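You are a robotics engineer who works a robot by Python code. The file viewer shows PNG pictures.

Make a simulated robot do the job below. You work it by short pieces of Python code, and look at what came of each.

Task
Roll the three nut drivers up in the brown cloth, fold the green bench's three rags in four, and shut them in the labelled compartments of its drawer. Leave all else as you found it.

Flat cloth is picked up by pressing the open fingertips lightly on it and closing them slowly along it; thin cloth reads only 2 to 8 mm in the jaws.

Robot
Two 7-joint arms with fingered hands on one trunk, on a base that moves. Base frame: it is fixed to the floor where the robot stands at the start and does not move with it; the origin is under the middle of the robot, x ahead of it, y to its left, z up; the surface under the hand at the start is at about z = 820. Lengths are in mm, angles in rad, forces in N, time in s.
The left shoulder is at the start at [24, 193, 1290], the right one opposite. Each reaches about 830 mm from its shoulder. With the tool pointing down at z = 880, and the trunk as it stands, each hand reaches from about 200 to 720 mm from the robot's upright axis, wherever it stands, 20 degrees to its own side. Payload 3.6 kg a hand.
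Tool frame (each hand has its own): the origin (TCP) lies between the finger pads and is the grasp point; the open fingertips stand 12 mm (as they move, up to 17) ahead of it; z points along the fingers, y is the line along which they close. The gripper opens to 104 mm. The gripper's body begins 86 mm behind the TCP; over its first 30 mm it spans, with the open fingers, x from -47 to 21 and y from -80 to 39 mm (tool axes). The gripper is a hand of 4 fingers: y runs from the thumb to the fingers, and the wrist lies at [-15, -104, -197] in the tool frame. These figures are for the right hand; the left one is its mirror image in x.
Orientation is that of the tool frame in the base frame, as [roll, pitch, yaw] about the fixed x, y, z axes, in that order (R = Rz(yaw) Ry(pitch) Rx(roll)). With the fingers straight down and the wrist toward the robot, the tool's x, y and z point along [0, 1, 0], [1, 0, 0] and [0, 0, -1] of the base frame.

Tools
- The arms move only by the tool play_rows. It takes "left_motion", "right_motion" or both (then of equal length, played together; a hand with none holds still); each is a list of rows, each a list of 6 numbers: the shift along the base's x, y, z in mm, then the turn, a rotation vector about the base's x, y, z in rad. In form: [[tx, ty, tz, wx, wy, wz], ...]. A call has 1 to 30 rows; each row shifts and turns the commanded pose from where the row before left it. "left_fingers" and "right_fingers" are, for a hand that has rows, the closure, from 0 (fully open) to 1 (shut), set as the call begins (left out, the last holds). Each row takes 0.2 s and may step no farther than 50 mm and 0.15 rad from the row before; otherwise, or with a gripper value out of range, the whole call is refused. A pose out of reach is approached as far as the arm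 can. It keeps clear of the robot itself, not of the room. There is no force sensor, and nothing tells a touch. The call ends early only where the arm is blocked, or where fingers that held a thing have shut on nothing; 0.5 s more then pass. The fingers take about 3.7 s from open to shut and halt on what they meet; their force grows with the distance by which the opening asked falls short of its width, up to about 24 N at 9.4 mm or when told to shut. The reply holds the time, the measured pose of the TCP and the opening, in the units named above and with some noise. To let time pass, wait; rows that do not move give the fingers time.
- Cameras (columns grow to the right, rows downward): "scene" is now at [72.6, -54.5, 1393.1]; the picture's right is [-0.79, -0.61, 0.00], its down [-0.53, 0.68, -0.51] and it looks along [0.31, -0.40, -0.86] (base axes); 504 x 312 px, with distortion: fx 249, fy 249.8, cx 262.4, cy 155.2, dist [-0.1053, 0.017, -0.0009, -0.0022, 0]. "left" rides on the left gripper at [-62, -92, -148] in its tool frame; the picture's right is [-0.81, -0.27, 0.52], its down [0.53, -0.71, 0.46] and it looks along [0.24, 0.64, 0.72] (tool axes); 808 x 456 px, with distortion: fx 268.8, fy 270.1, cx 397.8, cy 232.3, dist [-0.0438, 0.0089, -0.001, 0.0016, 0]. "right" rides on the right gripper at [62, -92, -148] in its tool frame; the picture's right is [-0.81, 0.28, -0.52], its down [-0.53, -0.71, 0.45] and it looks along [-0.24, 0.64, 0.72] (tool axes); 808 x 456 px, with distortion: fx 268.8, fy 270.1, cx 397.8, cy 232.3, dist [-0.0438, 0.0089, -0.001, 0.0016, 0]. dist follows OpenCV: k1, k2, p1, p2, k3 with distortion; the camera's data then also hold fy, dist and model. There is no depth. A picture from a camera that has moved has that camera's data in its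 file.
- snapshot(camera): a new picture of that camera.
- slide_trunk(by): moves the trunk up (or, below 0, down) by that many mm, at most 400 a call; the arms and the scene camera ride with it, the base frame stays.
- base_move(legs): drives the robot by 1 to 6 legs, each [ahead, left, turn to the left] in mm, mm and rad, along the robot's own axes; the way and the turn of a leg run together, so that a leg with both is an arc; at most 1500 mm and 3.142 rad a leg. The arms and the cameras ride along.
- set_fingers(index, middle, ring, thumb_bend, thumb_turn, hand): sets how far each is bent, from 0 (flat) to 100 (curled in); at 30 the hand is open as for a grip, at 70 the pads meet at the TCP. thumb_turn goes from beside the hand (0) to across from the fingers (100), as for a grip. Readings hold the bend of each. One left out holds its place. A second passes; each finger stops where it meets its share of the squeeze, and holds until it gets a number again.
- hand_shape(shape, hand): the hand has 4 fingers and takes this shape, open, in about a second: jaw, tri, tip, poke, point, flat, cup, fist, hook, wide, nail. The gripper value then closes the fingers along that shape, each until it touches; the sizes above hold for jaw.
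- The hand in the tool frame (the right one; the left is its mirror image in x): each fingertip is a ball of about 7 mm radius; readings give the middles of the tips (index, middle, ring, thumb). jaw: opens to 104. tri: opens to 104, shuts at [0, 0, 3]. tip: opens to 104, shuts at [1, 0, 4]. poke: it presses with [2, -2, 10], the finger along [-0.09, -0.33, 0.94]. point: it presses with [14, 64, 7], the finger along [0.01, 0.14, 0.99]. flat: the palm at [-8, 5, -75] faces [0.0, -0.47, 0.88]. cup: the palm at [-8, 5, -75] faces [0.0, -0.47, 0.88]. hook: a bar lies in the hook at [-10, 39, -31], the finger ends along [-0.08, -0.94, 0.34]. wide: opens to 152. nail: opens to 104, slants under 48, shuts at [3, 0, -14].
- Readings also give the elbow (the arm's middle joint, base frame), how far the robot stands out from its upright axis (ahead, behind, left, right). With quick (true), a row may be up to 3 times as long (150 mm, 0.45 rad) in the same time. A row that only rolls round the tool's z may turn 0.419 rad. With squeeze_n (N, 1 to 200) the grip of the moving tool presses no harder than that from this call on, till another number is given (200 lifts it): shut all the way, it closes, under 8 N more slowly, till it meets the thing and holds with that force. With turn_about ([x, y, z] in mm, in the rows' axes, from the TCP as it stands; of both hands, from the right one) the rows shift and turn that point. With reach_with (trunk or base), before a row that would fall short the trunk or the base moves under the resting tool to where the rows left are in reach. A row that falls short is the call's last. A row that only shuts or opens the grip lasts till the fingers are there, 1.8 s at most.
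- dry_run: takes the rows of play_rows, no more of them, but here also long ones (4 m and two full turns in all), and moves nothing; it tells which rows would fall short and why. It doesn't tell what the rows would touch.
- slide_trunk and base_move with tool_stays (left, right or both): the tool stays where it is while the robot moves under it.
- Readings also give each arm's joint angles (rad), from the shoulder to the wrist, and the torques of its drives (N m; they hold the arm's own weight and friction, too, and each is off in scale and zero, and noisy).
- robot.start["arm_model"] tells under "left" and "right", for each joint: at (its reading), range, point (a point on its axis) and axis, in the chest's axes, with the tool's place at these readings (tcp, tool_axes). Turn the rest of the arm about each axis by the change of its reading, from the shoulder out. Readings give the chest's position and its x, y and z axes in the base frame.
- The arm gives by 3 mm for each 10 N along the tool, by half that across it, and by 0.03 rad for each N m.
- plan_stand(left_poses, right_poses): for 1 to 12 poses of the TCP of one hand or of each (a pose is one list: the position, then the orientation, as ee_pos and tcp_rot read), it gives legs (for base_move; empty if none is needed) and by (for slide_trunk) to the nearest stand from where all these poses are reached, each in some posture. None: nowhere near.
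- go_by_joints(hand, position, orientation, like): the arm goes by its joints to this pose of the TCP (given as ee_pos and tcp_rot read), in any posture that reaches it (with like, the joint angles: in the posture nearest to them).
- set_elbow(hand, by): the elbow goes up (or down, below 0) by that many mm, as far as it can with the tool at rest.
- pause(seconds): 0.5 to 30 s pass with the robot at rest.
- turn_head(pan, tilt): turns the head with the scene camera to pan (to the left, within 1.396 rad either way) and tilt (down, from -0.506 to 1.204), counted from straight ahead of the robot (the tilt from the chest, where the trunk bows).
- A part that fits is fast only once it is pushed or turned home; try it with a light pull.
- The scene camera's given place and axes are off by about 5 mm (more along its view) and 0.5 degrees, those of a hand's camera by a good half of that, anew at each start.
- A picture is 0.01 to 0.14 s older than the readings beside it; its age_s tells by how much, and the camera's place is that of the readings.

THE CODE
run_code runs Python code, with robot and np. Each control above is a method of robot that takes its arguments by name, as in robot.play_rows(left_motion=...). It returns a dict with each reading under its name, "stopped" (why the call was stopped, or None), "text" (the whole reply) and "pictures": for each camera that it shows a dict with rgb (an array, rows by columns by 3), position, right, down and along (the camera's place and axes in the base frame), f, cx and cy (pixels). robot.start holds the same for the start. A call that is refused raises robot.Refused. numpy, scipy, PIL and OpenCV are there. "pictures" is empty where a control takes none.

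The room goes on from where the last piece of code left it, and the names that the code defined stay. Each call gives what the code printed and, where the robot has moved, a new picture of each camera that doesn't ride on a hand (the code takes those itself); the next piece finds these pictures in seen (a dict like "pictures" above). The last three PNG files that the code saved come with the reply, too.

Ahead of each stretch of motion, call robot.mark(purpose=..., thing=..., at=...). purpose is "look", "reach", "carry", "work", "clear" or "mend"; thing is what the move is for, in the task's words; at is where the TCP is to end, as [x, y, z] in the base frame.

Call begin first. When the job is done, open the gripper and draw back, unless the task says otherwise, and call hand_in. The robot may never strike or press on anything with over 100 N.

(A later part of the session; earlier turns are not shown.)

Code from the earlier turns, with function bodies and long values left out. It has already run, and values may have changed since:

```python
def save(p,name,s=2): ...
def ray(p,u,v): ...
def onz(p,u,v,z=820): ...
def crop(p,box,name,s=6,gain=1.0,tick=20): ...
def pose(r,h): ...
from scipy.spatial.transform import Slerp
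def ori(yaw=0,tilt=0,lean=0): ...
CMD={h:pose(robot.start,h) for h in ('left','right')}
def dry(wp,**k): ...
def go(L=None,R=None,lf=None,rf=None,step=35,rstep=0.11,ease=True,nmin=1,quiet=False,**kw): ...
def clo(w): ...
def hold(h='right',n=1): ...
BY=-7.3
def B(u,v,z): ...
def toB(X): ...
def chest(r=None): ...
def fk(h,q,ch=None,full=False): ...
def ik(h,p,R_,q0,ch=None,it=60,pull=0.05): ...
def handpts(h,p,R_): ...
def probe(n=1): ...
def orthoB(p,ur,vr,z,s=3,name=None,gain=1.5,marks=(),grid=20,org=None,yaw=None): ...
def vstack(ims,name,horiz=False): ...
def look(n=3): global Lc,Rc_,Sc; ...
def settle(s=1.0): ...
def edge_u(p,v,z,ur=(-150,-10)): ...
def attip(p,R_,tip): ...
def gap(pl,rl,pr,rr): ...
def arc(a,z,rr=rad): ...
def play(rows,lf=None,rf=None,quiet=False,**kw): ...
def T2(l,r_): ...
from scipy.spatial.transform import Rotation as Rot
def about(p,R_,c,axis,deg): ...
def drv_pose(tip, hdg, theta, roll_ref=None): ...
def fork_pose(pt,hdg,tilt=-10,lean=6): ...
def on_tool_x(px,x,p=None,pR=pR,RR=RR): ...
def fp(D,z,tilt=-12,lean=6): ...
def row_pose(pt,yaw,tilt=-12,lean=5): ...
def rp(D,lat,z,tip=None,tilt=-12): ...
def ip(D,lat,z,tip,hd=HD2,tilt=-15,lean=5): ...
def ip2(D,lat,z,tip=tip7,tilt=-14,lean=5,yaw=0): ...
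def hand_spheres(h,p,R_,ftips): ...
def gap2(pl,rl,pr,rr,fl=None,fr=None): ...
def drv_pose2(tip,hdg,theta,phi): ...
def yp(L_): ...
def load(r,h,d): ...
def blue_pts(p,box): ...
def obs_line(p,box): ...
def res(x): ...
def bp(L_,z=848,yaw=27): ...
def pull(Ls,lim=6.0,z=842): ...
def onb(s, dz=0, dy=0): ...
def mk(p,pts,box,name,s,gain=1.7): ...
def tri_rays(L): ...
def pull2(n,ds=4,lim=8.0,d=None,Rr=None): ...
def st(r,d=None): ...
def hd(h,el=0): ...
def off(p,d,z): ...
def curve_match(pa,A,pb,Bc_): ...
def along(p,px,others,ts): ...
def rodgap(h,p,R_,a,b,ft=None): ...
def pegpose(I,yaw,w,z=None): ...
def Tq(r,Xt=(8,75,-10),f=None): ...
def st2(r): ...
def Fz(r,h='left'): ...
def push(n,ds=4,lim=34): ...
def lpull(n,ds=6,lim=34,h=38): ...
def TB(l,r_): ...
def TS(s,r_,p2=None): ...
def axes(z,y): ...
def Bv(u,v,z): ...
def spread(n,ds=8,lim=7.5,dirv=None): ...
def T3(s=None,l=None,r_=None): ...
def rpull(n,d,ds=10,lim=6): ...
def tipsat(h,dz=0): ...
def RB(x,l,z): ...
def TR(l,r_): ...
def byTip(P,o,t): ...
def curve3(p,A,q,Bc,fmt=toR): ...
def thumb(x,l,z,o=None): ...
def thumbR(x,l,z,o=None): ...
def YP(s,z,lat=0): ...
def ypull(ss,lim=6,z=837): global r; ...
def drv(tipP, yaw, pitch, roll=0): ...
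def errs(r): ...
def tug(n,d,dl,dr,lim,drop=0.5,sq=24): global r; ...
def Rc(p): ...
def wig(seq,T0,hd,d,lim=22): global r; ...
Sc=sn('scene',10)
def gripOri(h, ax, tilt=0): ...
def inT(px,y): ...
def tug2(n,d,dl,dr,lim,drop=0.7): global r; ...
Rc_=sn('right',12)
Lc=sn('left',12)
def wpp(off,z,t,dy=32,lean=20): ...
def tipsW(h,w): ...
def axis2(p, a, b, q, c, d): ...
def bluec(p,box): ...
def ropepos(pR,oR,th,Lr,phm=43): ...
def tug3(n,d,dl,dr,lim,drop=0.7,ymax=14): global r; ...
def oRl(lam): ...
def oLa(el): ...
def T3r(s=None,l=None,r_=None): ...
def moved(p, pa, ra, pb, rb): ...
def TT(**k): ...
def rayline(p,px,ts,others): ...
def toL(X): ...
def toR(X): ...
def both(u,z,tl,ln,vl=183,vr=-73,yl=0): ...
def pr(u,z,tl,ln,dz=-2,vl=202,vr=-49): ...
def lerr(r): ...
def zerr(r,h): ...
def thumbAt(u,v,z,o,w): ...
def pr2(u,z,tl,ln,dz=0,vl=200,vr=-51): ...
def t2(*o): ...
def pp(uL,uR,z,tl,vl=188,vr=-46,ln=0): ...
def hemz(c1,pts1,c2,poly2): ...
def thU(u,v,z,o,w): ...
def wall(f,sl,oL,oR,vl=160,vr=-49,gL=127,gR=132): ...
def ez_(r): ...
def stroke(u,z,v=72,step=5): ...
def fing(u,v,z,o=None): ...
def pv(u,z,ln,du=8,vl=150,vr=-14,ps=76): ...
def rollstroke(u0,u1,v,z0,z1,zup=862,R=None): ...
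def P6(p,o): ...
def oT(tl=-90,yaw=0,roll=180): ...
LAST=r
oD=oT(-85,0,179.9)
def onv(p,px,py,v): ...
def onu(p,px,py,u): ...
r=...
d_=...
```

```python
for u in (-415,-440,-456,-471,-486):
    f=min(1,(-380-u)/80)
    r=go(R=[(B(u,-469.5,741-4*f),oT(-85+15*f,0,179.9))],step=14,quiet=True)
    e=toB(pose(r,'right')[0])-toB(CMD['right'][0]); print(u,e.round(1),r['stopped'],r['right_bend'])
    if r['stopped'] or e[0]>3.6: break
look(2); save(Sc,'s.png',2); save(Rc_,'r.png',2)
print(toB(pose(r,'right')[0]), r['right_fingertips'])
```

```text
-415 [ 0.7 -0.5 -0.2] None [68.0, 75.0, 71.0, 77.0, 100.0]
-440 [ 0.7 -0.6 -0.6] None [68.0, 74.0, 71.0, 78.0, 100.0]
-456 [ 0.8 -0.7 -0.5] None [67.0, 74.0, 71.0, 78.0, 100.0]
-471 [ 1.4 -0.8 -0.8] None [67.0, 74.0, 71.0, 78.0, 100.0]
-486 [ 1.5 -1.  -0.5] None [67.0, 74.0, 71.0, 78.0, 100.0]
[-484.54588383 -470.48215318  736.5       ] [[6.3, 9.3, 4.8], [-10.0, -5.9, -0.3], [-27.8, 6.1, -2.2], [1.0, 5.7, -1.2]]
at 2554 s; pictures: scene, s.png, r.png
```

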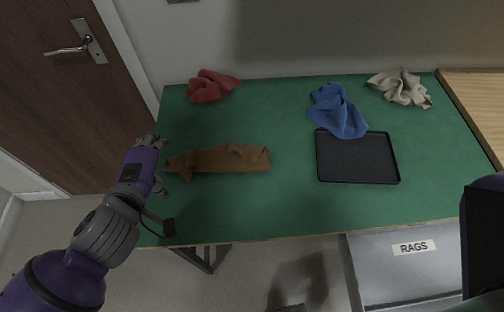

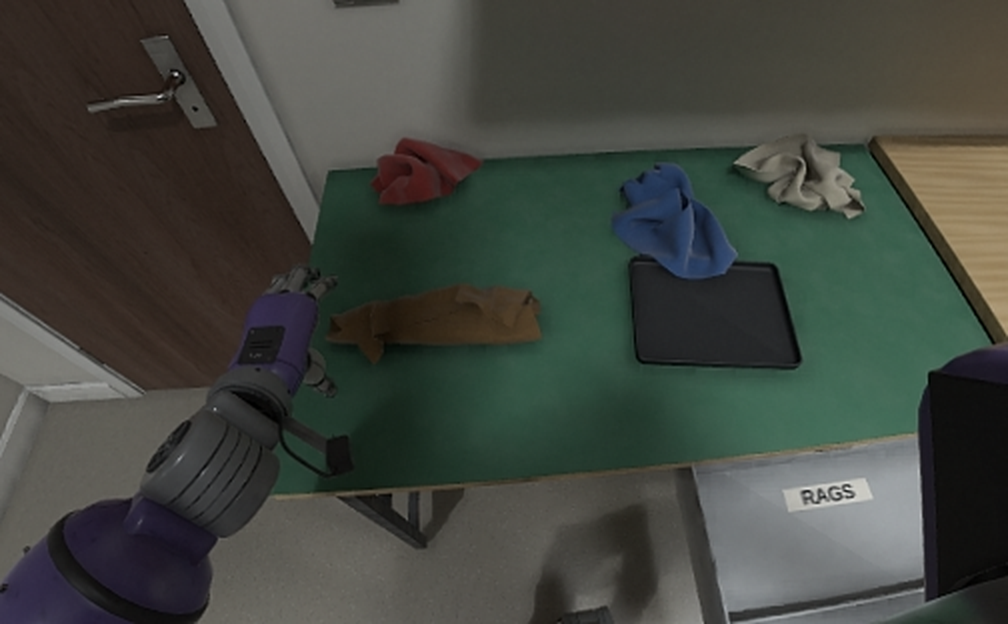

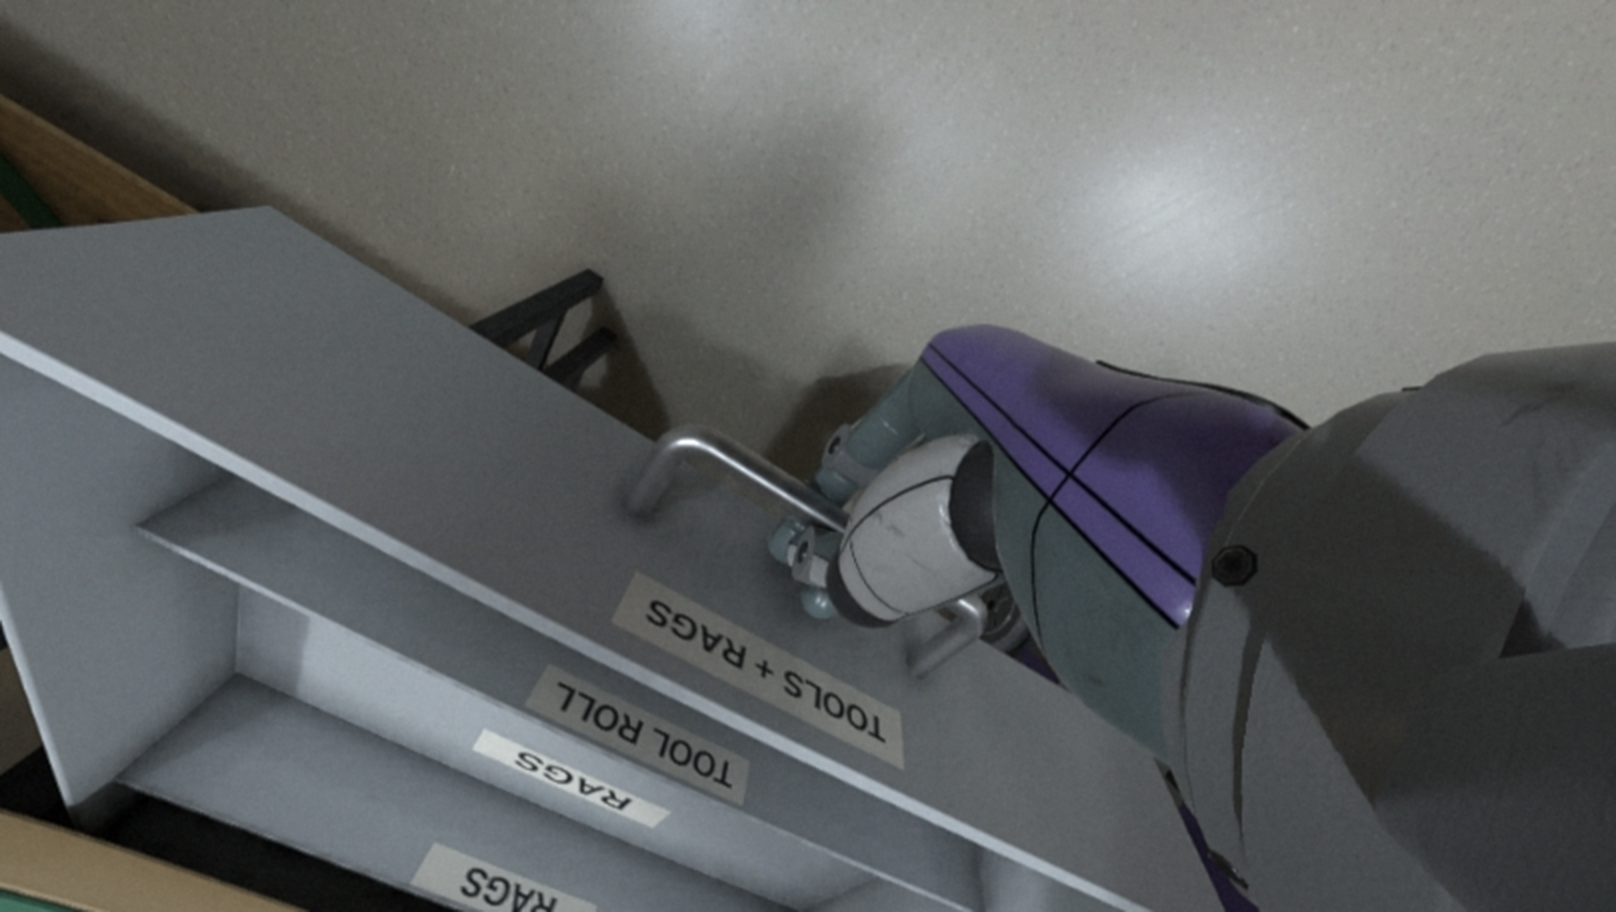

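```python
for v in (-665,-672):
    print(v,'div top',onv(Rc_,69,262.5,v).round(),'back top',onv(Rc_,59,390.5,v).round(),'back bottom',onv(Rc_,118.5,336.5,v).round(),'side top',onv(Rc_,35,406,v).round())
print('RAGS floor label', t2((Rc_,(286,391)),(Sc,(414,247))))
print('left wall top', [toB(onz(Sc,x,y,785)).round() for x,y in ((346.5,234),(364,310))])
print('divider top', [toB(onz(Sc,x,y,765)).round() for x,y in ((366,306),(461,290))])
orthoB(Sc,(-120,160),(-160,290),835,3,'o.png')
save(Lc,'l.png',2)
```

```text
-665 div top [-369. -665.  760.] back top [-181. -665.  775.] back bottom [-186. -665.  714.] side top [-192. -665.  792.]
-672 div top [-358. -672.  754.] back top [-159. -672.  769.] back bottom [-164. -672.  706.] side top [-171. -672.  788.]
RAGS floor label (array([-217., -465.,  707.]), array([0.8, 0.8]))
left wall top [array([-180., -255.,  785.]), array([-350., -257.,  785.])]
divider top [array([-343., -271.,  765.]), array([-341., -517.,  765.])]
at 2554 s; pictures: o.png, l.png
```

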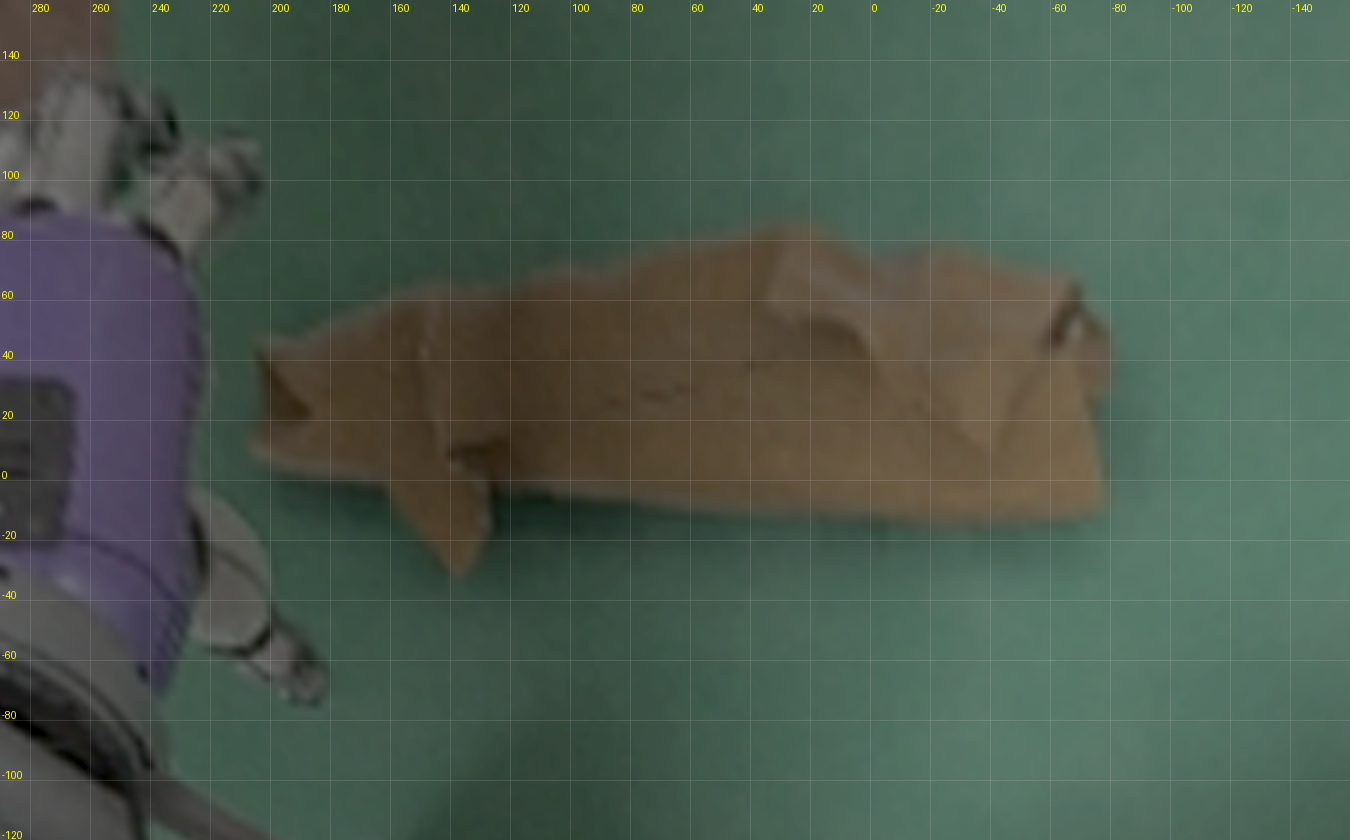

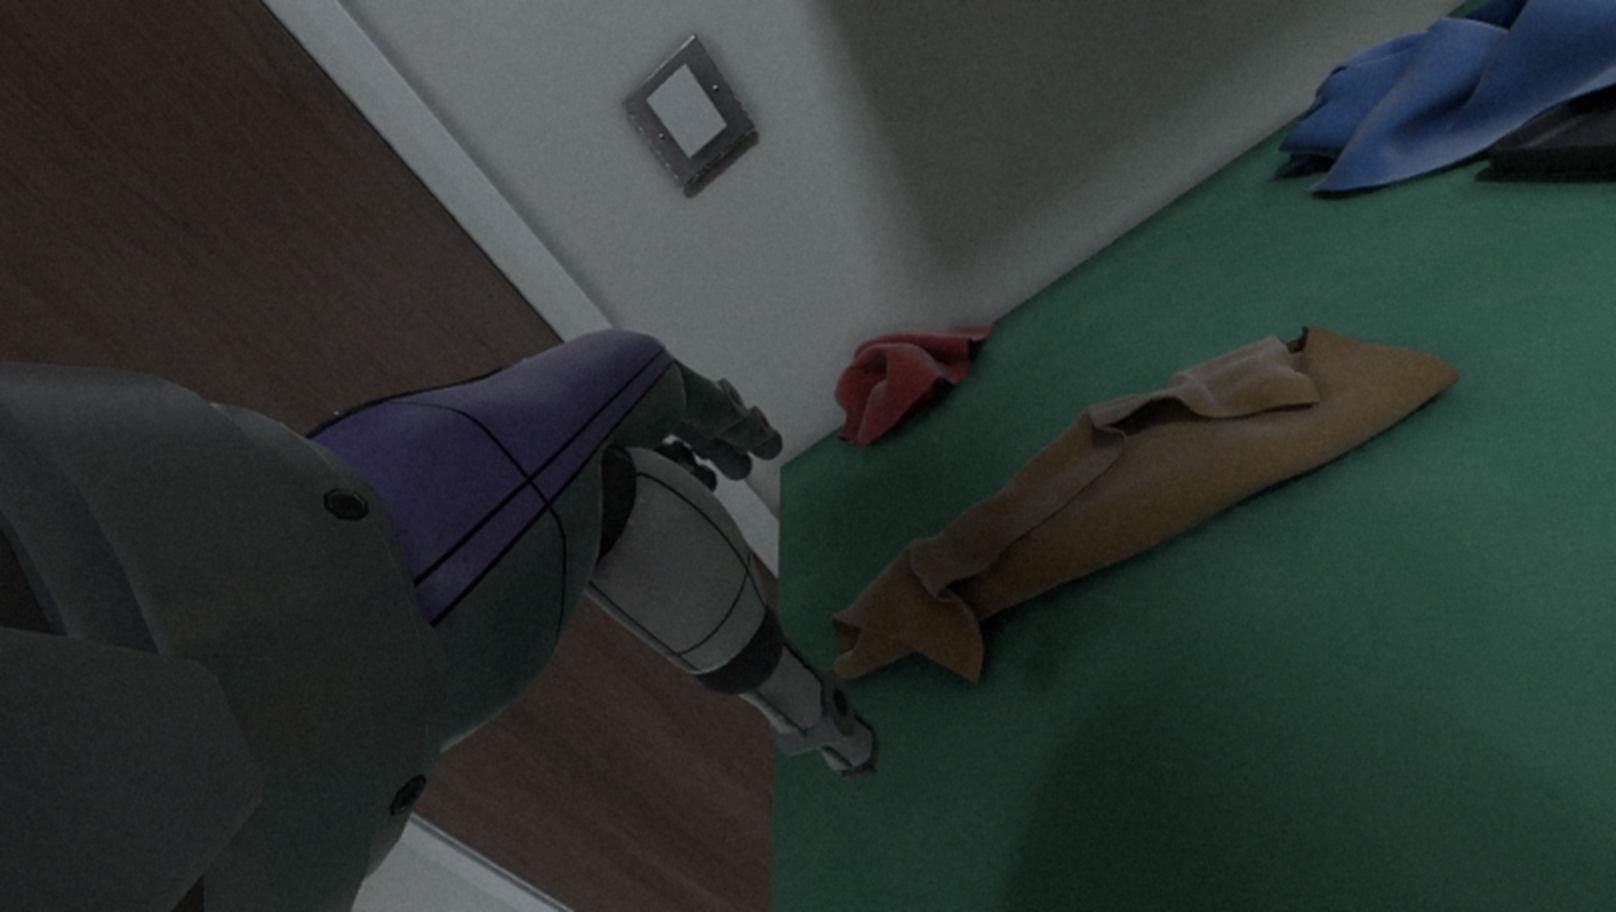

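```python
WR=[(B(-522,-469,752),oT(-64,0,179.9)), (B(-535,-460,835),oT(-50,0,140)), (B(-380,-390,930),oT(-30,0,70)), (B(-120,-160,950),ori(BY+10,-10,0)), (B(33,52,890),ori(BY,0,0))]
d1=dry({'right':WR})
WL=[(B(-30,290,915),ori(BY-45,-35,0))]
d2=dry({'left':WL})
print(gap2(*WL[0],*WR[-1]))
if 'every row' in d1['text'] and 'every row' in d2['text']:
    robot.mark(purpose='clear',thing='drawer handle',at=WR[0][0].tolist())
    r=play(hold('right',1),rf=clo(34))
    print(r['right_fingertips'])
    r=go(R=WR[:1],step=20)
    robot.mark(purpose='reach',thing='tool roll',at=WR[-1][0].tolist())
    pl,ol=CMD['left']
    sl=Slerp([0,1],Rot.concatenate([ol,WL[0][1]]))
    WL4=[(pl+(WL[0][0]-pl)*f,sl(f)) for f in (0.3,0.7,0.95,1.0)]
    r=go(L=WL4,R=WR[1:],rf=0.0)
    look(2); save(Sc,'s.png',2); save(Rc_,'r.png',2); save(Lc,'l.png',2)
```

```text
dry 23 right hand would fall short: row 13, 14, 15, 16, 17, 18, 19, 20, 21, 22, 23 (row 13: joint 4 at its end (1 is at the shoulder); short by 21.0 mm and 0.105 rad; another posture of the arm reaches the last pose; with reach_with the robot looks for a place from which the rows are in reach)
right fingertips at the last pose, as now bent (base frame): [[537.0, 39.0, 885.0], [520.0, 25.0, 890.0], [530.0, 7.0, 892.0], [533.0, 35.0, 892.0]]
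dry 9 every row is in reach
left fingertips at the last pose, as now bent (base frame): [[521.0, 235.0, 944.0], [536.0, 245.0, 944.0], [547.0, 256.0, 947.0], [466.0, 317.0, 877.0]]
(np.float64(140.8), 1, 28)
at 2556 s; pictures: scene
```

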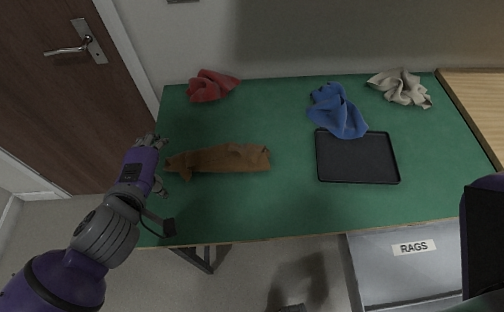

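```python
WR=[(B(-522,-469,752),oT(-64,0,179.9)), (B(-520,-520,835),oT(-55,0,140)), (B(-330,-480,880),oT(-40,0,70)), (B(-120,-220,915),ori(BY+10,-10,0)), (B(33,52,890),ori(BY,0,0))]
d1=dry({'right':WR})
d1=dry({'right':WR+[(B(-100,-220,890),ori(BY,0,0)),(B(-260,-450,870),ori(BY,0,0)),(B(-398,-490,830),ori(BY,0,0)),(B(-398,-490,725),ori(BY,0,0))]})
```

```text
dry 24 right hand would fall short: row 17, 18, 19, 20, 21, 22, 23, 24 (row 17: joint 4 at its end (1 is at the shoulder); short by 9.0 mm and 0.035 rad; another posture of the arm reaches the last pose; with reach_with the robot looks for a place from which the rows are in reach)
right fingertips at the last pose, as now bent (base frame): [[537.0, 39.0, 885.0], [520.0, 25.0, 890.0], [530.0, 7.0, 892.0], [533.0, 35.0, 892.0]]
dry 25 right hand would fall short: row 12, 13, 14, 15, 16, 18, 19, 20, 21, 22, 23, 24, 25 (row 12: joint 4 at its end (1 is at the shoulder); short by 69.0 mm and 0.244 rad; another posture of the arm reaches the last pose; with reach_with the robot looks for a place from which the rows are in reach)
right fingertips at the last pose, as now bent (base frame): [[41.0, -444.0, 720.0], [24.0, -458.0, 725.0], [33.0, -476.0, 727.0], [37.0, -448.0, 727.0]]
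at 2558 s; pictures: scene
```

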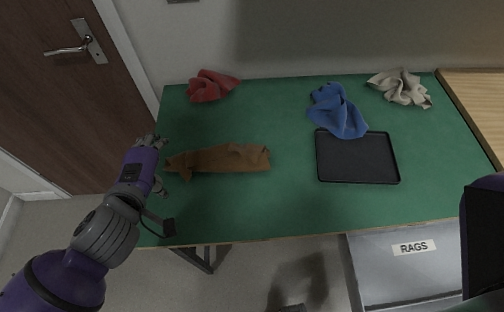

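```python
WR=[(B(-522,-469,752),oT(-64,0,179.9)), (B(-500,-530,835),oT(-55,0,140)), (B(-260,-520,875),oT(-35,0,60)), (B(-60,-270,900),ori(BY+5,-8,0)), (B(33,52,890),ori(BY,0,0))]
d1=dry({'right':WR})
d3=dry({'right':WR+[(B(-60,-235,885),ori(BY,0,0)),(B(-170,-450,875),ori(BY,0,0)),(B(-398,-490,835),ori(BY,0,0)),(B(-398,-490,725),ori(BY,0,0))]})
if 'every row' in d1['text'] and 'every row' in d2['text']:
    robot.mark(purpose='clear',thing='drawer handle',at=WR[0][0].tolist())
    r=play(hold('right',1),rf=clo(34))
    print(r['right_fingertips'])
    r=go(R=WR[:1],step=20)
    robot.mark(purpose='reach',thing='tool roll',at=WR[-1][0].tolist())
    pl,ol=CMD['left']
    sl=Slerp([0,1],Rot.concatenate([ol,WL[0][1]]))
    WL4=[(pl+(WL[0][0]-pl)*f,sl(f)) for f in (0.3,0.7,0.95,1.0)]
    r=go(L=WL4,R=WR[1:],rf=0.0)
    look(2); save(Sc,'s.png',2); save(Rc_,'r.png',2); save(Lc,'l.png',2)
```

```text
dry 24 right hand would fall short: row 19, 20, 21, 22, 23, 24 (row 19: joint 2, 5 at its end (1 is at the shoulder); short by 34.0 mm and 0.052 rad; another posture of the arm reaches the last pose; with reach_with the robot looks for a place from which the rows are in reach)
right fingertips at the last pose, as now bent (base frame): [[537.0, 39.0, 885.0], [520.0, 25.0, 890.0], [529.0, 7.0, 892.0], [533.0, 35.0, 892.0]]
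dry 26 right hand would fall short: row 13, 14, 15, 16, 17, 18, 19, 20 (row 13: joint 2, 5 at its end (1 is at the shoulder); short by 73.0 mm and 0.052 rad; another posture of the arm reaches the last pose; with reach_with the robot looks for a place from which the rows are in reach)
right fingertips at the last pose, as now bent (base frame): [[41.0, -444.0, 720.0], [24.0, -458.0, 725.0], [33.0, -476.0, 727.0], [37.0, -448.0, 727.0]]
at 2561 s; pictures: scene
```

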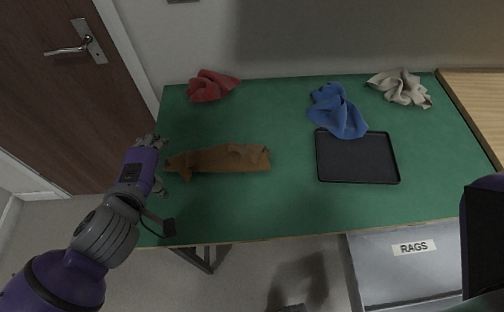

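```python
import io, contextlib
def qdry(wp,**k):
    with contextlib.redirect_stdout(io.StringIO()):
        d=dry(wp,**k)
    return 'every row' in d['text'], d['text'].split('\n')[0][:200]
c0=(B(-522,-469,752),oT(-64,0,179.9)); cE=(B(33,52,890),ori(BY,0,0))
cands=[[c0,(B(-500,-500,840),oT(-65,0,150)),(B(-260,-450,900),oT(-70,0,70)),(B(-60,-260,950),ori(BY+10,-40,0)),cE],
[c0,(B(-500,-520,840),oT(-65,0,160)),(B(-220,-500,900),oT(-70,0,80)),(B(0,-280,940),ori(BY+10,-45,0)),cE],
[c0,(B(-500,-520,840),oT(-65,0,160)),(B(-200,-500,900),oT(-70,0,100)),(B(20,-280,940),ori(BY+20,-50,0)),cE],
[c0,(B(-500,-560,840),oT(-65,0,120)),(B(-220,-560,900),oT(-60,-20,20)),(B(0,-280,930),ori(BY+10,-35,0)),cE]]
WR=None
for c in cands:
    ok,t=qdry({'right':c}); print(ok,t)
    if ok and WR is None: WR=c
if WR is not None:
    print(qdry({'right':WR+[(B(-60,-235,885),ori(BY,0,0)),(B(-170,-450,875),ori(BY,0,0)),(B(-398,-490,835),ori(BY,0,0)),(B(-398,-490,725),ori(BY,0,0))]}))
```

```text
False right hand would fall short: row 21, 22 (row 21: joint 5 at its end (1 is at the shoulder); short by 6.0 mm and 0.017 rad; another posture of the arm reaches the last pose; with reach_with the robot l
False right hand would fall short: row 21 (row 21: joint 5 at its end (1 is at the shoulder); short by 9.0 mm and 0.035 rad; another posture of the arm reaches the last pose; with reach_with the robot looks
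False right hand would fall short: row 22, 23, 24 (row 22: joint 5 at its end (1 is at the shoulder); short by 68.0 mm and 0.175 rad; another posture of the arm reaches the last pose; with reach_with the ro
False right hand would fall short: row 23, 24, 25, 26 (row 23: joint 5 at its end (1 is at the shoulder); short by 58.0 mm and 0.105 rad; another posture of the arm reaches the last pose; with reach_with th
at 2563 s; pictures: scene
```

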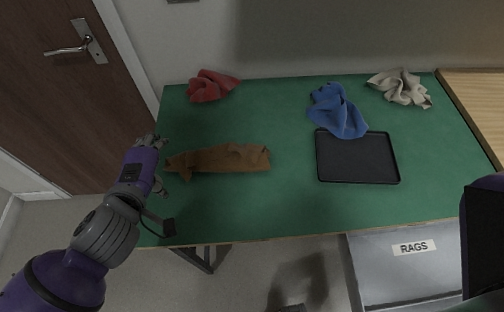

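```python
AM=robot.start['arm_model']
print(AM['right'].keys() if isinstance(AM['right'],dict) else type(AM['right']))
print(AM['right'])
print([k for k in LAST.keys()])
```

```text
dict_keys(['at', 'range', 'point', 'axis', 'slides', 'tcp', 'tool_axes'])
{'at': [-0.41417, 1.40569, 0.07383, 1.79402, 0.94073, -0.4496, 0.49777], 'range': [[-1.15192, 2.96706], [-0.40143, 2.56563], [-2.56563, 2.56563], [0.03491, 2.51327], [-2.86234, 2.86234], [-2.00713, 2.00713], [-3.00197, 3.00197]], 'point': [[20.0, -124.6, 0.0], [20.0, -192.6, 0.0], [13.8, -284.9, -14.1], [26.8, -500.7, -56.7], [117.1, -509.8, -90.2], [299.9, -469.4, -147.5], [341.8, -469.6, -183.1]], 'axis': [[0.0, -1.0, 0.0], [-0.9155, 0.0, 0.4024], [-0.0661, -0.9864, -0.1505], [0.3282, -0.1639, 0.9303], [0.9335, 0.2066, -0.293], [0.3098, -0.876, 0.3697], [0.7624, -0.0034, -0.6471]], 'slides': [False, False, False, False, False, False, False], 'tcp': [445.1, -455.3, -317.1], 'tool_axes': [[-0.001, 1.0, -0.0064], [0.9756, 0.0024, 0.2195], [0.2195, -0.0061, -0.9756]]}
['stopped', 'text', 'clock', 'left_ee_pos', 'left_tcp_rot', 'left_gripper_width', 'left_shape', 'left_bend', 'left_fingertips', 'left_joint angles', 'left_joint torques', 'left_elbow', 'right_ee_pos', 'right_tcp_rot', 'right_gripper_width', 'right_shape', 'right_bend', 'right_fingertips', 'right_joint angles', 'right_joint torques', 'right_elbow', "right joints allow a turn about the tool's z of", 'trunk travel left (down, up)', 'robot x, y, heading', 'stands out', 'chest position', 'chest axes', 'head pan, tilt', 'pictures']
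at 2563 s; pictures: none, as the robot has not moved
```

```python
from scipy.optimize import least_squares
def fk(h,q,r=None,elbow=False):
    r=r or LAST; m=AM[h]; Rm=np.eye(3); t=np.zeros(3); el=None
    for i in range(7):
        a=np.array(m['axis'][i]); a=a/np.linalg.norm(a); p=np.array(m['point'][i])
        if i==3: el=Rm@p+t
        Ri=Rot.from_rotvec(a*(q[i]-m['at'][i])).as_matrix()
        t=Rm@(p-Ri@p)+t; Rm=Rm@Ri
    Cm=np.array(r['chest axes']).T; cp=np.array(r['chest position'])
    P=Cm@(Rm@np.array(m['tcp'])+t)+cp; O=Rot.from_matrix(Cm@Rm@np.array(m['tool_axes']).T)
    return (P,O,Cm@el+cp) if elbow else (P,O)
def ik(h,p,o,q0,w=8.0):
    rg=np.array(AM[h]['range']); lo,hi=rg[:,0]+0.06,rg[:,1]-0.06; q0=np.clip(np.array(q0,float),lo+1e-3,hi-1e-3)
    def f(q):
        P,O=fk(h,q); return np.r_[P-p,200*(O*o.inv()).as_rotvec(),w*(q-q0)]
    s=least_squares(f,q0,bounds=(lo,hi)); return s.x,np.linalg.norm(s.fun[:6])
qn=np.array(LAST['right_joint angles']); print(qn, fk('right',qn)[0], LAST['right_ee_pos'])
rng=np.random.default_rng(0)
for nm,(p,o) in (('roll',cE),('drawer',(B(-398,-490,740),ori(BY,0,0)))):
    sols=[]
    for k in range(14):
        rg=np.array(AM['right']['range']); q,e=ik('right',p,o,rng.uniform(rg[:,0],rg[:,1]),0.5)
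        if e<2: sols.append(q); print(nm,q.round(2),toB(fk('right',q,elbow=True)[2]).round())
```

```text
[-0.716  0.951 -1.044  1.297  1.51   1.045  2.892] [ -53.03000742 -417.50928648  736.491893  ] [-52.5, -417.7, 736.5]
roll [ 1.98 -0.12 -2.51  1.62  0.93 -0.91  2.31] [ -83. -138. 1317.]
roll [ 1.2   0.25 -1.48  1.62 -2.8   1.49 -1.62] [-121. -247. 1114.]
roll [ 1.53  0.21 -1.89  1.62 -2.54  1.33 -1.31] [ -82. -232. 1194.]
roll [ 1.52  0.22 -1.88  1.62 -2.55  1.34 -1.31] [ -83. -233. 1192.]
roll [ 0.44 -0.34 -0.4   1.62 -0.55 -1.37  0.48] [-311. -105. 1009.]
roll [ 0.91  0.17 -1.11  1.62  0.07 -1.55  1.21] [-174. -231. 1052.]
roll [ 1.34  0.25 -1.65  1.62  0.45 -1.43  1.66] [-102. -245. 1147.]
drawer [ 2.91  1.79  1.63  1.6   1.78  1.09 -0.22] [-385. -532. 1201.]
drawer [-1.09  0.54  0.32  1.59 -0.14  0.27  0.84] [-606. -429. 1196.]
drawer [ 0.07  1.34 -1.87  1.59 -1.3  -1.16  2.94] [-368. -529. 1193.]
drawer [-1.09  0.54  0.32  1.59 -0.14  0.27  0.84] [-606. -429. 1196.]
drawer [-0.19 -0.17  1.56  1.59  1.08 -1.42 -1.59] [-511. -223. 1002.]
drawer [ 2.23  1.89  2.51  1.59 -1.55 -0.87  2.89] [-440. -531. 1219.]
drawer [ 2.91  1.79  1.63  1.59 -1.36 -1.09  2.92] [-385. -532. 1200.]
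drawer [ 2.34  1.85  2.34  1.6   1.65  0.92 -0.25] [-425. -532. 1215.]
drawer [-1.09  0.53  0.33  1.59 -0.2   0.28  0.89] [-608. -426. 1195.]
drawer [ 0.1  -0.12  1.92  1.59 -2.35  1.67  1.36] [-433. -227.  978.]
at 2563 s; pictures: none, as the robot has not moved
```

```python
qa,e=ik('right',B(-515,-500,850),oT(-58,0,165),qn,2.0); print(qa.round(2),e)
qb,e=ik('right',*cE,[0.91,0.17,-1.11,1.62,0.07,-1.55,1.21],1.0); print(qb.round(2),e)
def jpath(h,qa,qb,n=8,zmin=None):
    W=[]
    for f in np.linspace(0,1,n+1):
        P,O=fk(h,qa+(qb-qa)*f)
        if zmin is not None and 0<f<1: P=P.copy(); P[2]=max(P[2],zmin)
        W.append((P,O))
    return W
Wj=jpath('right',qa,qb,6,900)
for P,O in Wj: print(toB(P).round(), (O.as_matrix()[:,2]).round(2), toB(P+O.apply([-15,-104,-197])).round(), toB(P+O.apply([62,-92,-148])).round())
WR=[c0]+Wj[:-1]+[cE]
print(qdry({'right':WR}))
```

```text
[-0.96  1.31 -1.14  1.79  1.87  1.24  2.48] 0.03566883219960626
[ 0.91  0.17 -1.11  1.62  0.07 -1.55  1.21] 2.372374344608278e-05
[-515. -500.  850.] [ 0.84 -0.11 -0.53] [-631. -459. 1036.] [-585. -536. 1017.]
[-459. -317.  900.] [ 0.82  0.39 -0.41] [-574. -388. 1077.] [-504. -432. 1037.]
[-398. -147.  900.] [ 0.54  0.83 -0.15] [-478. -307. 1034.] [-391. -299. 1006.]
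[-340.  -30.  900.] [ 0.02  0.99 -0.1 ] [-357. -219. 1018.] [-285. -162. 1017.]
[-249.   32.  900.] [-0.36  0.84 -0.41] [-233. -128. 1054.] [-200.  -43. 1062.]
[-108.   54.  900.] [-0.32  0.46 -0.83] [-131.  -41. 1100.] [-126.   49. 1084.]
[ 33.  52. 890.] [ 0.  0. -1.] [ -71.   37. 1087.] [ -59.  114. 1038.]
(False, "right hand would fall short: row 10, 11, 12, 13, 14, 15, 16, 17, 18, 19, 20, 21, 22, 23 (row 10: the arm would meet the robot's body; short by 28.0 mm and 0.122 rad; another posture of the arm reaches")
at 2565 s; pictures: scene
```

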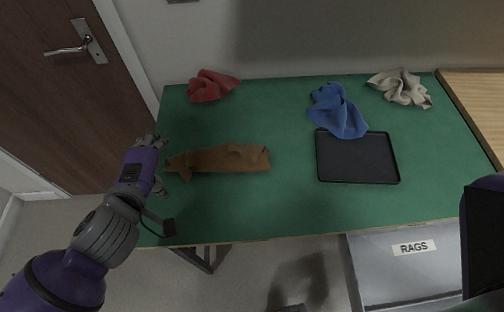

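```python
WR=None
for qm in ([0.25,0.9,-0.9,1.45,1.0,0.0,1.7],[0.4,0.9,-0.8,1.3,0.8,-0.2,1.5],[0.3,1.0,-0.7,1.3,0.9,0.0,1.5]):
    qm=np.array(qm)
    Wj=jpath('right',qa,qm,3,890)+jpath('right',qm,qb,3,900)[1:]
    Wj[3][0][2]=max(Wj[3][0][2],900)
    ok,t=qdry({'right':[c0]+Wj[:-1]+[cE]}); print(ok,t)
    for P,O in Wj: print('  ',toB(P).round(), (O.as_matrix()[:,2]).round(2), toB(P+O.apply([-15,-104,-197])).round(), toB(P+O.apply([62,-92,-148])).round())
    if ok: WR=[c0]+Wj[:-1]+[cE]; break
```

```text
False right hand would fall short: row 14, 15, 16, 17, 18, 19, 20, 21 (row 14: joint 3, 5 at its end (1 is at the shoulder); short by 10.0 mm and 0.035 rad; another posture of the arm reaches the last pose;
   [-515. -500.  850.] [ 0.84 -0.11 -0.53] [-631. -459. 1036.] [-585. -536. 1017.]
   [-368. -374.  890.] [ 0.87  0.38 -0.32] [-515. -428. 1048.] [-436. -471. 1032.]
   [-208. -270.  890.] [ 0.63  0.76 -0.2 ] [-349. -389. 1016.] [-257. -386. 1026.]
   [ -40. -211.  900.] [ 0.34  0.87 -0.37] [-163. -346. 1028.] [ -89. -300. 1055.]
   [-44. -72. 900.] [-0.07  0.79 -0.61] [-105. -209. 1066.] [ -61. -128. 1075.]
   [-14.   8. 900.] [-0.19  0.43 -0.88] [ -67.  -77. 1099.] [ -54.   12. 1081.]
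   [ 33.  52. 890.] [ 0.  0. -1.] [ -71.   37. 1087.] [ -59.  114. 1038.]
False right hand would fall short: row 16, 17, 18, 19, 20, 21 (row 16: joint 2, 5 at its end (1 is at the shoulder); short by 20.0 mm and 0.035 rad; another posture of the arm reaches the last pose; with re
   [-515. -500.  850.] [ 0.84 -0.11 -0.53] [-631. -459. 1036.] [-585. -536. 1017.]
   [-340. -374.  890.] [ 0.82  0.48 -0.3 ] [-488. -440. 1043.] [-403. -473. 1034.]
   [-155. -298.  890.] [ 0.49  0.8  -0.33] [-288. -414. 1026.] [-201. -389. 1044.]
   [  49. -298.  900.] [ 0.29  0.67 -0.69] [ -82. -387. 1057.] [ -18. -323. 1071.]
   [  33. -142.  900.] [-0.03  0.57 -0.82] [ -47. -233. 1088.] [  -8. -150. 1080.]
   [ 32. -28. 900.] [-0.13  0.3  -0.94] [ -39.  -85. 1104.] [ -22.    0. 1075.]
   [ 33.  52. 890.] [ 0.  0. -1.] [ -71.   37. 1087.] [ -59.  114. 1038.]
False right hand would fall short: row 15, 16, 17, 18, 19, 20, 21 (row 15: joint 3, 5 at its end (1 is at the shoulder); short by 12.0 mm and 0.035 rad; another posture of the arm reaches the last pose; wit
   [-515. -500.  850.] [ 0.84 -0.11 -0.53] [-631. -459. 1036.] [-585. -536. 1017.]
   [-326. -401.  890.] [ 0.86  0.43 -0.29] [-485. -454. 1038.] [-400. -490. 1034.]
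   [-132. -347.  890.] [ 0.6   0.74 -0.3 ] [-289. -447. 1013.] [-202. -431. 1039.]
   [  64. -360.  900.] [ 0.46  0.66 -0.6 ] [ -97. -443. 1030.] [ -30. -387. 1057.]
   [  40. -175.  900.] [ 0.06  0.63 -0.77] [ -56. -274. 1076.] [ -10. -194. 1077.]
   [ 32. -38. 900.] [-0.12  0.36 -0.93] [ -39. -105. 1101.] [ -20.  -18. 1077.]
   [ 33.  52. 890.] [ 0.  0. -1.] [ -71.   37. 1087.] [ -59.  114. 1038.]
at 2567 s; pictures: scene
```

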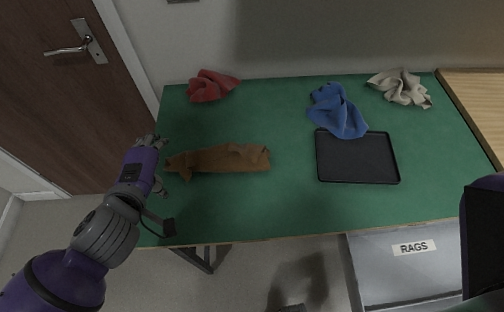

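```python
WR=[c0,(B(-490,-510,845),oT(-62,0,150)),(B(-190,-440,935),oT(-62,0,60))]
ok,t=qdry({'right':WR}); print(ok,t)
if ok:
    robot.mark(purpose='clear',thing='drawer handle',at=WR[0][0].tolist())
    r=play(hold('right',1),rf=clo(34))
    print(r['right_fingertips'])
    r=go(R=WR[:1],step=20)
    robot.mark(purpose='reach',thing='tool roll',at=cE[0].tolist())
    pl,ol=CMD['left']
    sl=Slerp([0,1],Rot.concatenate([ol,WL[0][1]]))
    WL2=[(pl+(WL[0][0]-pl)*f,sl(f)) for f in (0.35,1.0)]
    r=go(L=WL2,R=WR[1:],rf=0.0)
    qn=np.array(r['right_joint angles']); print(qn)
    cE2=(B(33,52,925),ori(BY,0,0))
    qb,e=ik('right',*cE2,[0.91,0.17,-1.11,1.62,0.07,-1.55,1.21],1.0); print(qb.round(2),e)
    for P,O in jpath('right',qn,qb,8): print('  ',toB(P).round(), (O.as_matrix()[:,2]).round(2), toB(P+O.apply([-15,-104,-197])).round(), toB(P+O.apply([62,-92,-148])).round())
    look(1); save(Sc,'s.png',2)
```

```text
True every row is in reach
right pos [ -55.9 -416.1  737.1] err [-2.1  0.4  0.1] rerr [ 0.2  0.1 -0.1] w 34.7 bend [57.0, 57.0, 57.0, 56.0, 100.0] elbow [-76.0, -432.0, 1159.0]
["right joints allow a turn about the tool's z of: [0.0, -1.571]"]
[[6.1, 23.9, 4.7], [-10.8, 24.5, 4.2], [-26.8, 25.0, -0.2], [0.4, -25.4, 3.2]]
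right pos [ -89.7 -411.4  751.8] err [-0.2  0.1 -0.2] rerr [ 0.1  0.  -0.3] w 33.3 bend [57.0, 57.0, 57.0, 58.0, 100.0] elbow [-76.0, -441.0, 1177.0]
["right joints allow a turn about the tool's z of: [0.0, -1.745]"]
left pos [495.7 278.4 912.8] err [ 0.7 -0.5 -2.2] rerr [0.1 0.1 0. ] w 96.6 bend [31.0, 30.0, 30.0, 34.0, 97.0] elbow [140.0, 475.0, 1164.0]
right pos [ 243.8 -425.3  934.9] err [ 0.3 -0.4 -0.1] rerr [-0.2  0.  -0.1] w 103.0 bend [31.0, 30.0, 30.0, 30.0, 97.0] elbow [32.0, -490.0, 1200.0]
["left joints allow a turn about the tool's z of: [4.363, -3.665]", "right joints allow a turn about the tool's z of: [2.269, -3.84]"]
[-0.466  1.326 -0.887  2.133  2.026  1.857  0.232]
[ 0.95  0.17 -1.08  1.7   0.11 -1.65  1.18] 0.0007611155589523635
   [-190. -440.  935.] [ 0.88 -0.12 -0.47] [-394. -357.  970.] [-317. -329. 1011.]
   [-137. -314.  910.] [ 0.87  0.35 -0.34] [-358. -323.  945.] [-296. -285. 1001.]
   [-115. -180.  910.] [ 0.66  0.72 -0.2 ] [-313. -282.  928.] [-271. -234.  995.]
   [-122.  -62.  912.] [ 0.32  0.93 -0.16] [-263. -235.  924.] [-243. -177.  993.]
   [-138.   24.  897.] [-0.02  0.96 -0.29] [-211. -183.  935.] [-213. -114.  994.]
   [-134.   73.  869.] [-0.23  0.82 -0.53] [-161. -129.  961.] [-182.  -48. 1000.]
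   [-95.  87. 848.] [-0.27  0.57 -0.78] [-118.  -73. 1002.] [-145.   15. 1011.]
   [-30.  77. 862.] [-0.16  0.28 -0.95] [ -87.  -17. 1057.] [-103.   70. 1032.]
   [ 33.  52. 925.] [ 0.  0. -1.] [ -71.   37. 1122.] [ -59.  114. 1073.]
at 2578 s; pictures: scene, s.png
```

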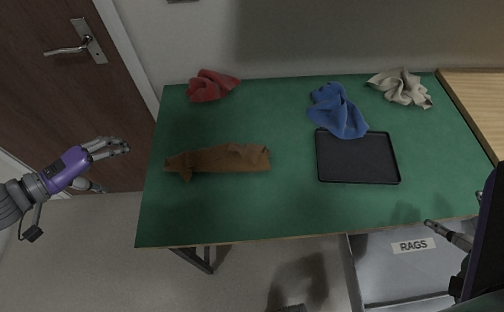

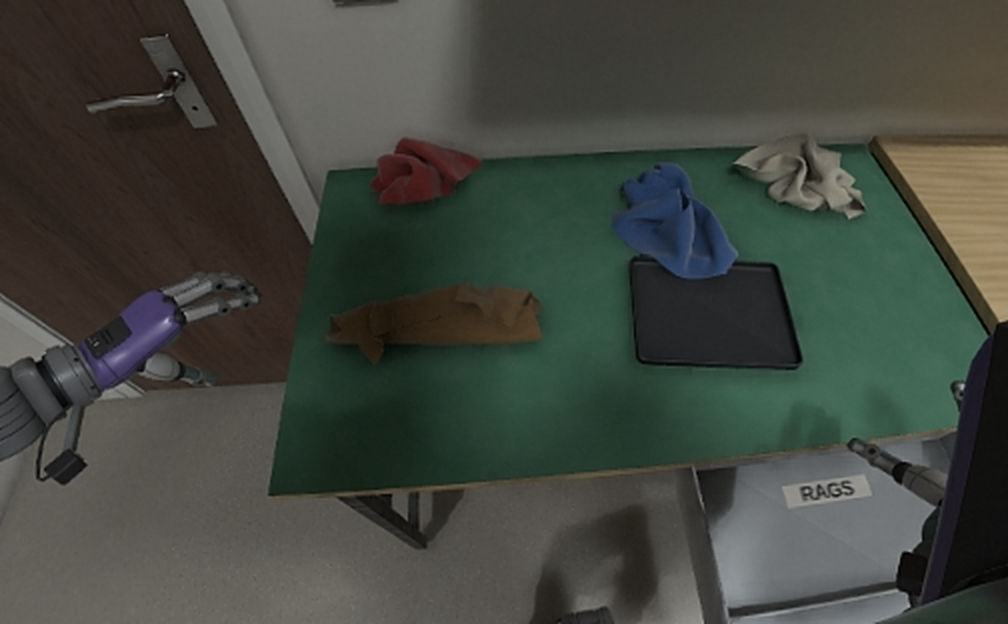

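```python
cE2=(B(33,40,985),ori(BY,-8,0))
qb,e=ik('right',*cE2,[0.91,0.17,-1.11,1.62,0.07,-1.55,1.21],1.0); print(qb.round(2),e)
Wj=jpath('right',qn,qb,8)
zl=min(min(P[2],(P+O.apply([0,-68,5]))[2],(P+O.apply([-30,74,5]))[2]) for P,O in Wj); print(zl,[round(P[2]) for P,O in Wj])
if zl>860:
    try:
        r=robot.go_by_joints(hand='right',position=cE2[0].tolist(),orientation=cE2[1].as_euler('xyz').tolist(),like=qb.tolist()); LAST=r
        print(r['stopped'],r['right_joint angles'],toB(pose(r,'right')[0]))
        CMD['right']=pose(r,'right')
        rest=[(B(-60,-235,885),ori(BY,0,0)),(B(-170,-450,875),ori(BY,0,0)),(B(-398,-490,835),ori(BY,0,0)),(B(-398,-490,730),ori(BY,0,0))]
        print(qdry({'right':[cE]+rest}))
        if not r['stopped'] and qdry({'right':[cE]})[0]:
            r=go(R=[(B(33,52,880),ori(BY,0,0))])
            look(2); save(Sc,'s.png',2); save(Rc_,'r.png',2); save(Lc,'l.png',2)
    except robot.Refused as ex: print('refused',ex)
```

```text
[ 0.99  0.21 -1.09  1.89  0.03 -1.77  1.19] 0.0018588957772172083
863.9493910428356 [935, 916, 928, 939, 929, 902, 886, 911, 985]
None [0.948, 0.19, -1.042, 1.885, -0.007, -1.763, 1.14] [ 33.56524653  40.19072313 985.2       ]
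(True, 'every row is in reach')
right pos [526.8  35.  879.8] err [-0.4  0.2 -0.2] rerr [-0.  -0.1  0.1] w 103.0 bend [31.0, 30.0, 30.0, 30.0, 97.0] elbow [276.0, -215.0, 1043.0]
["right joints allow a turn about the tool's z of: [1.222, -2.443]"]
at 2587 s; pictures: scene, s.png, r.png, l.png
```

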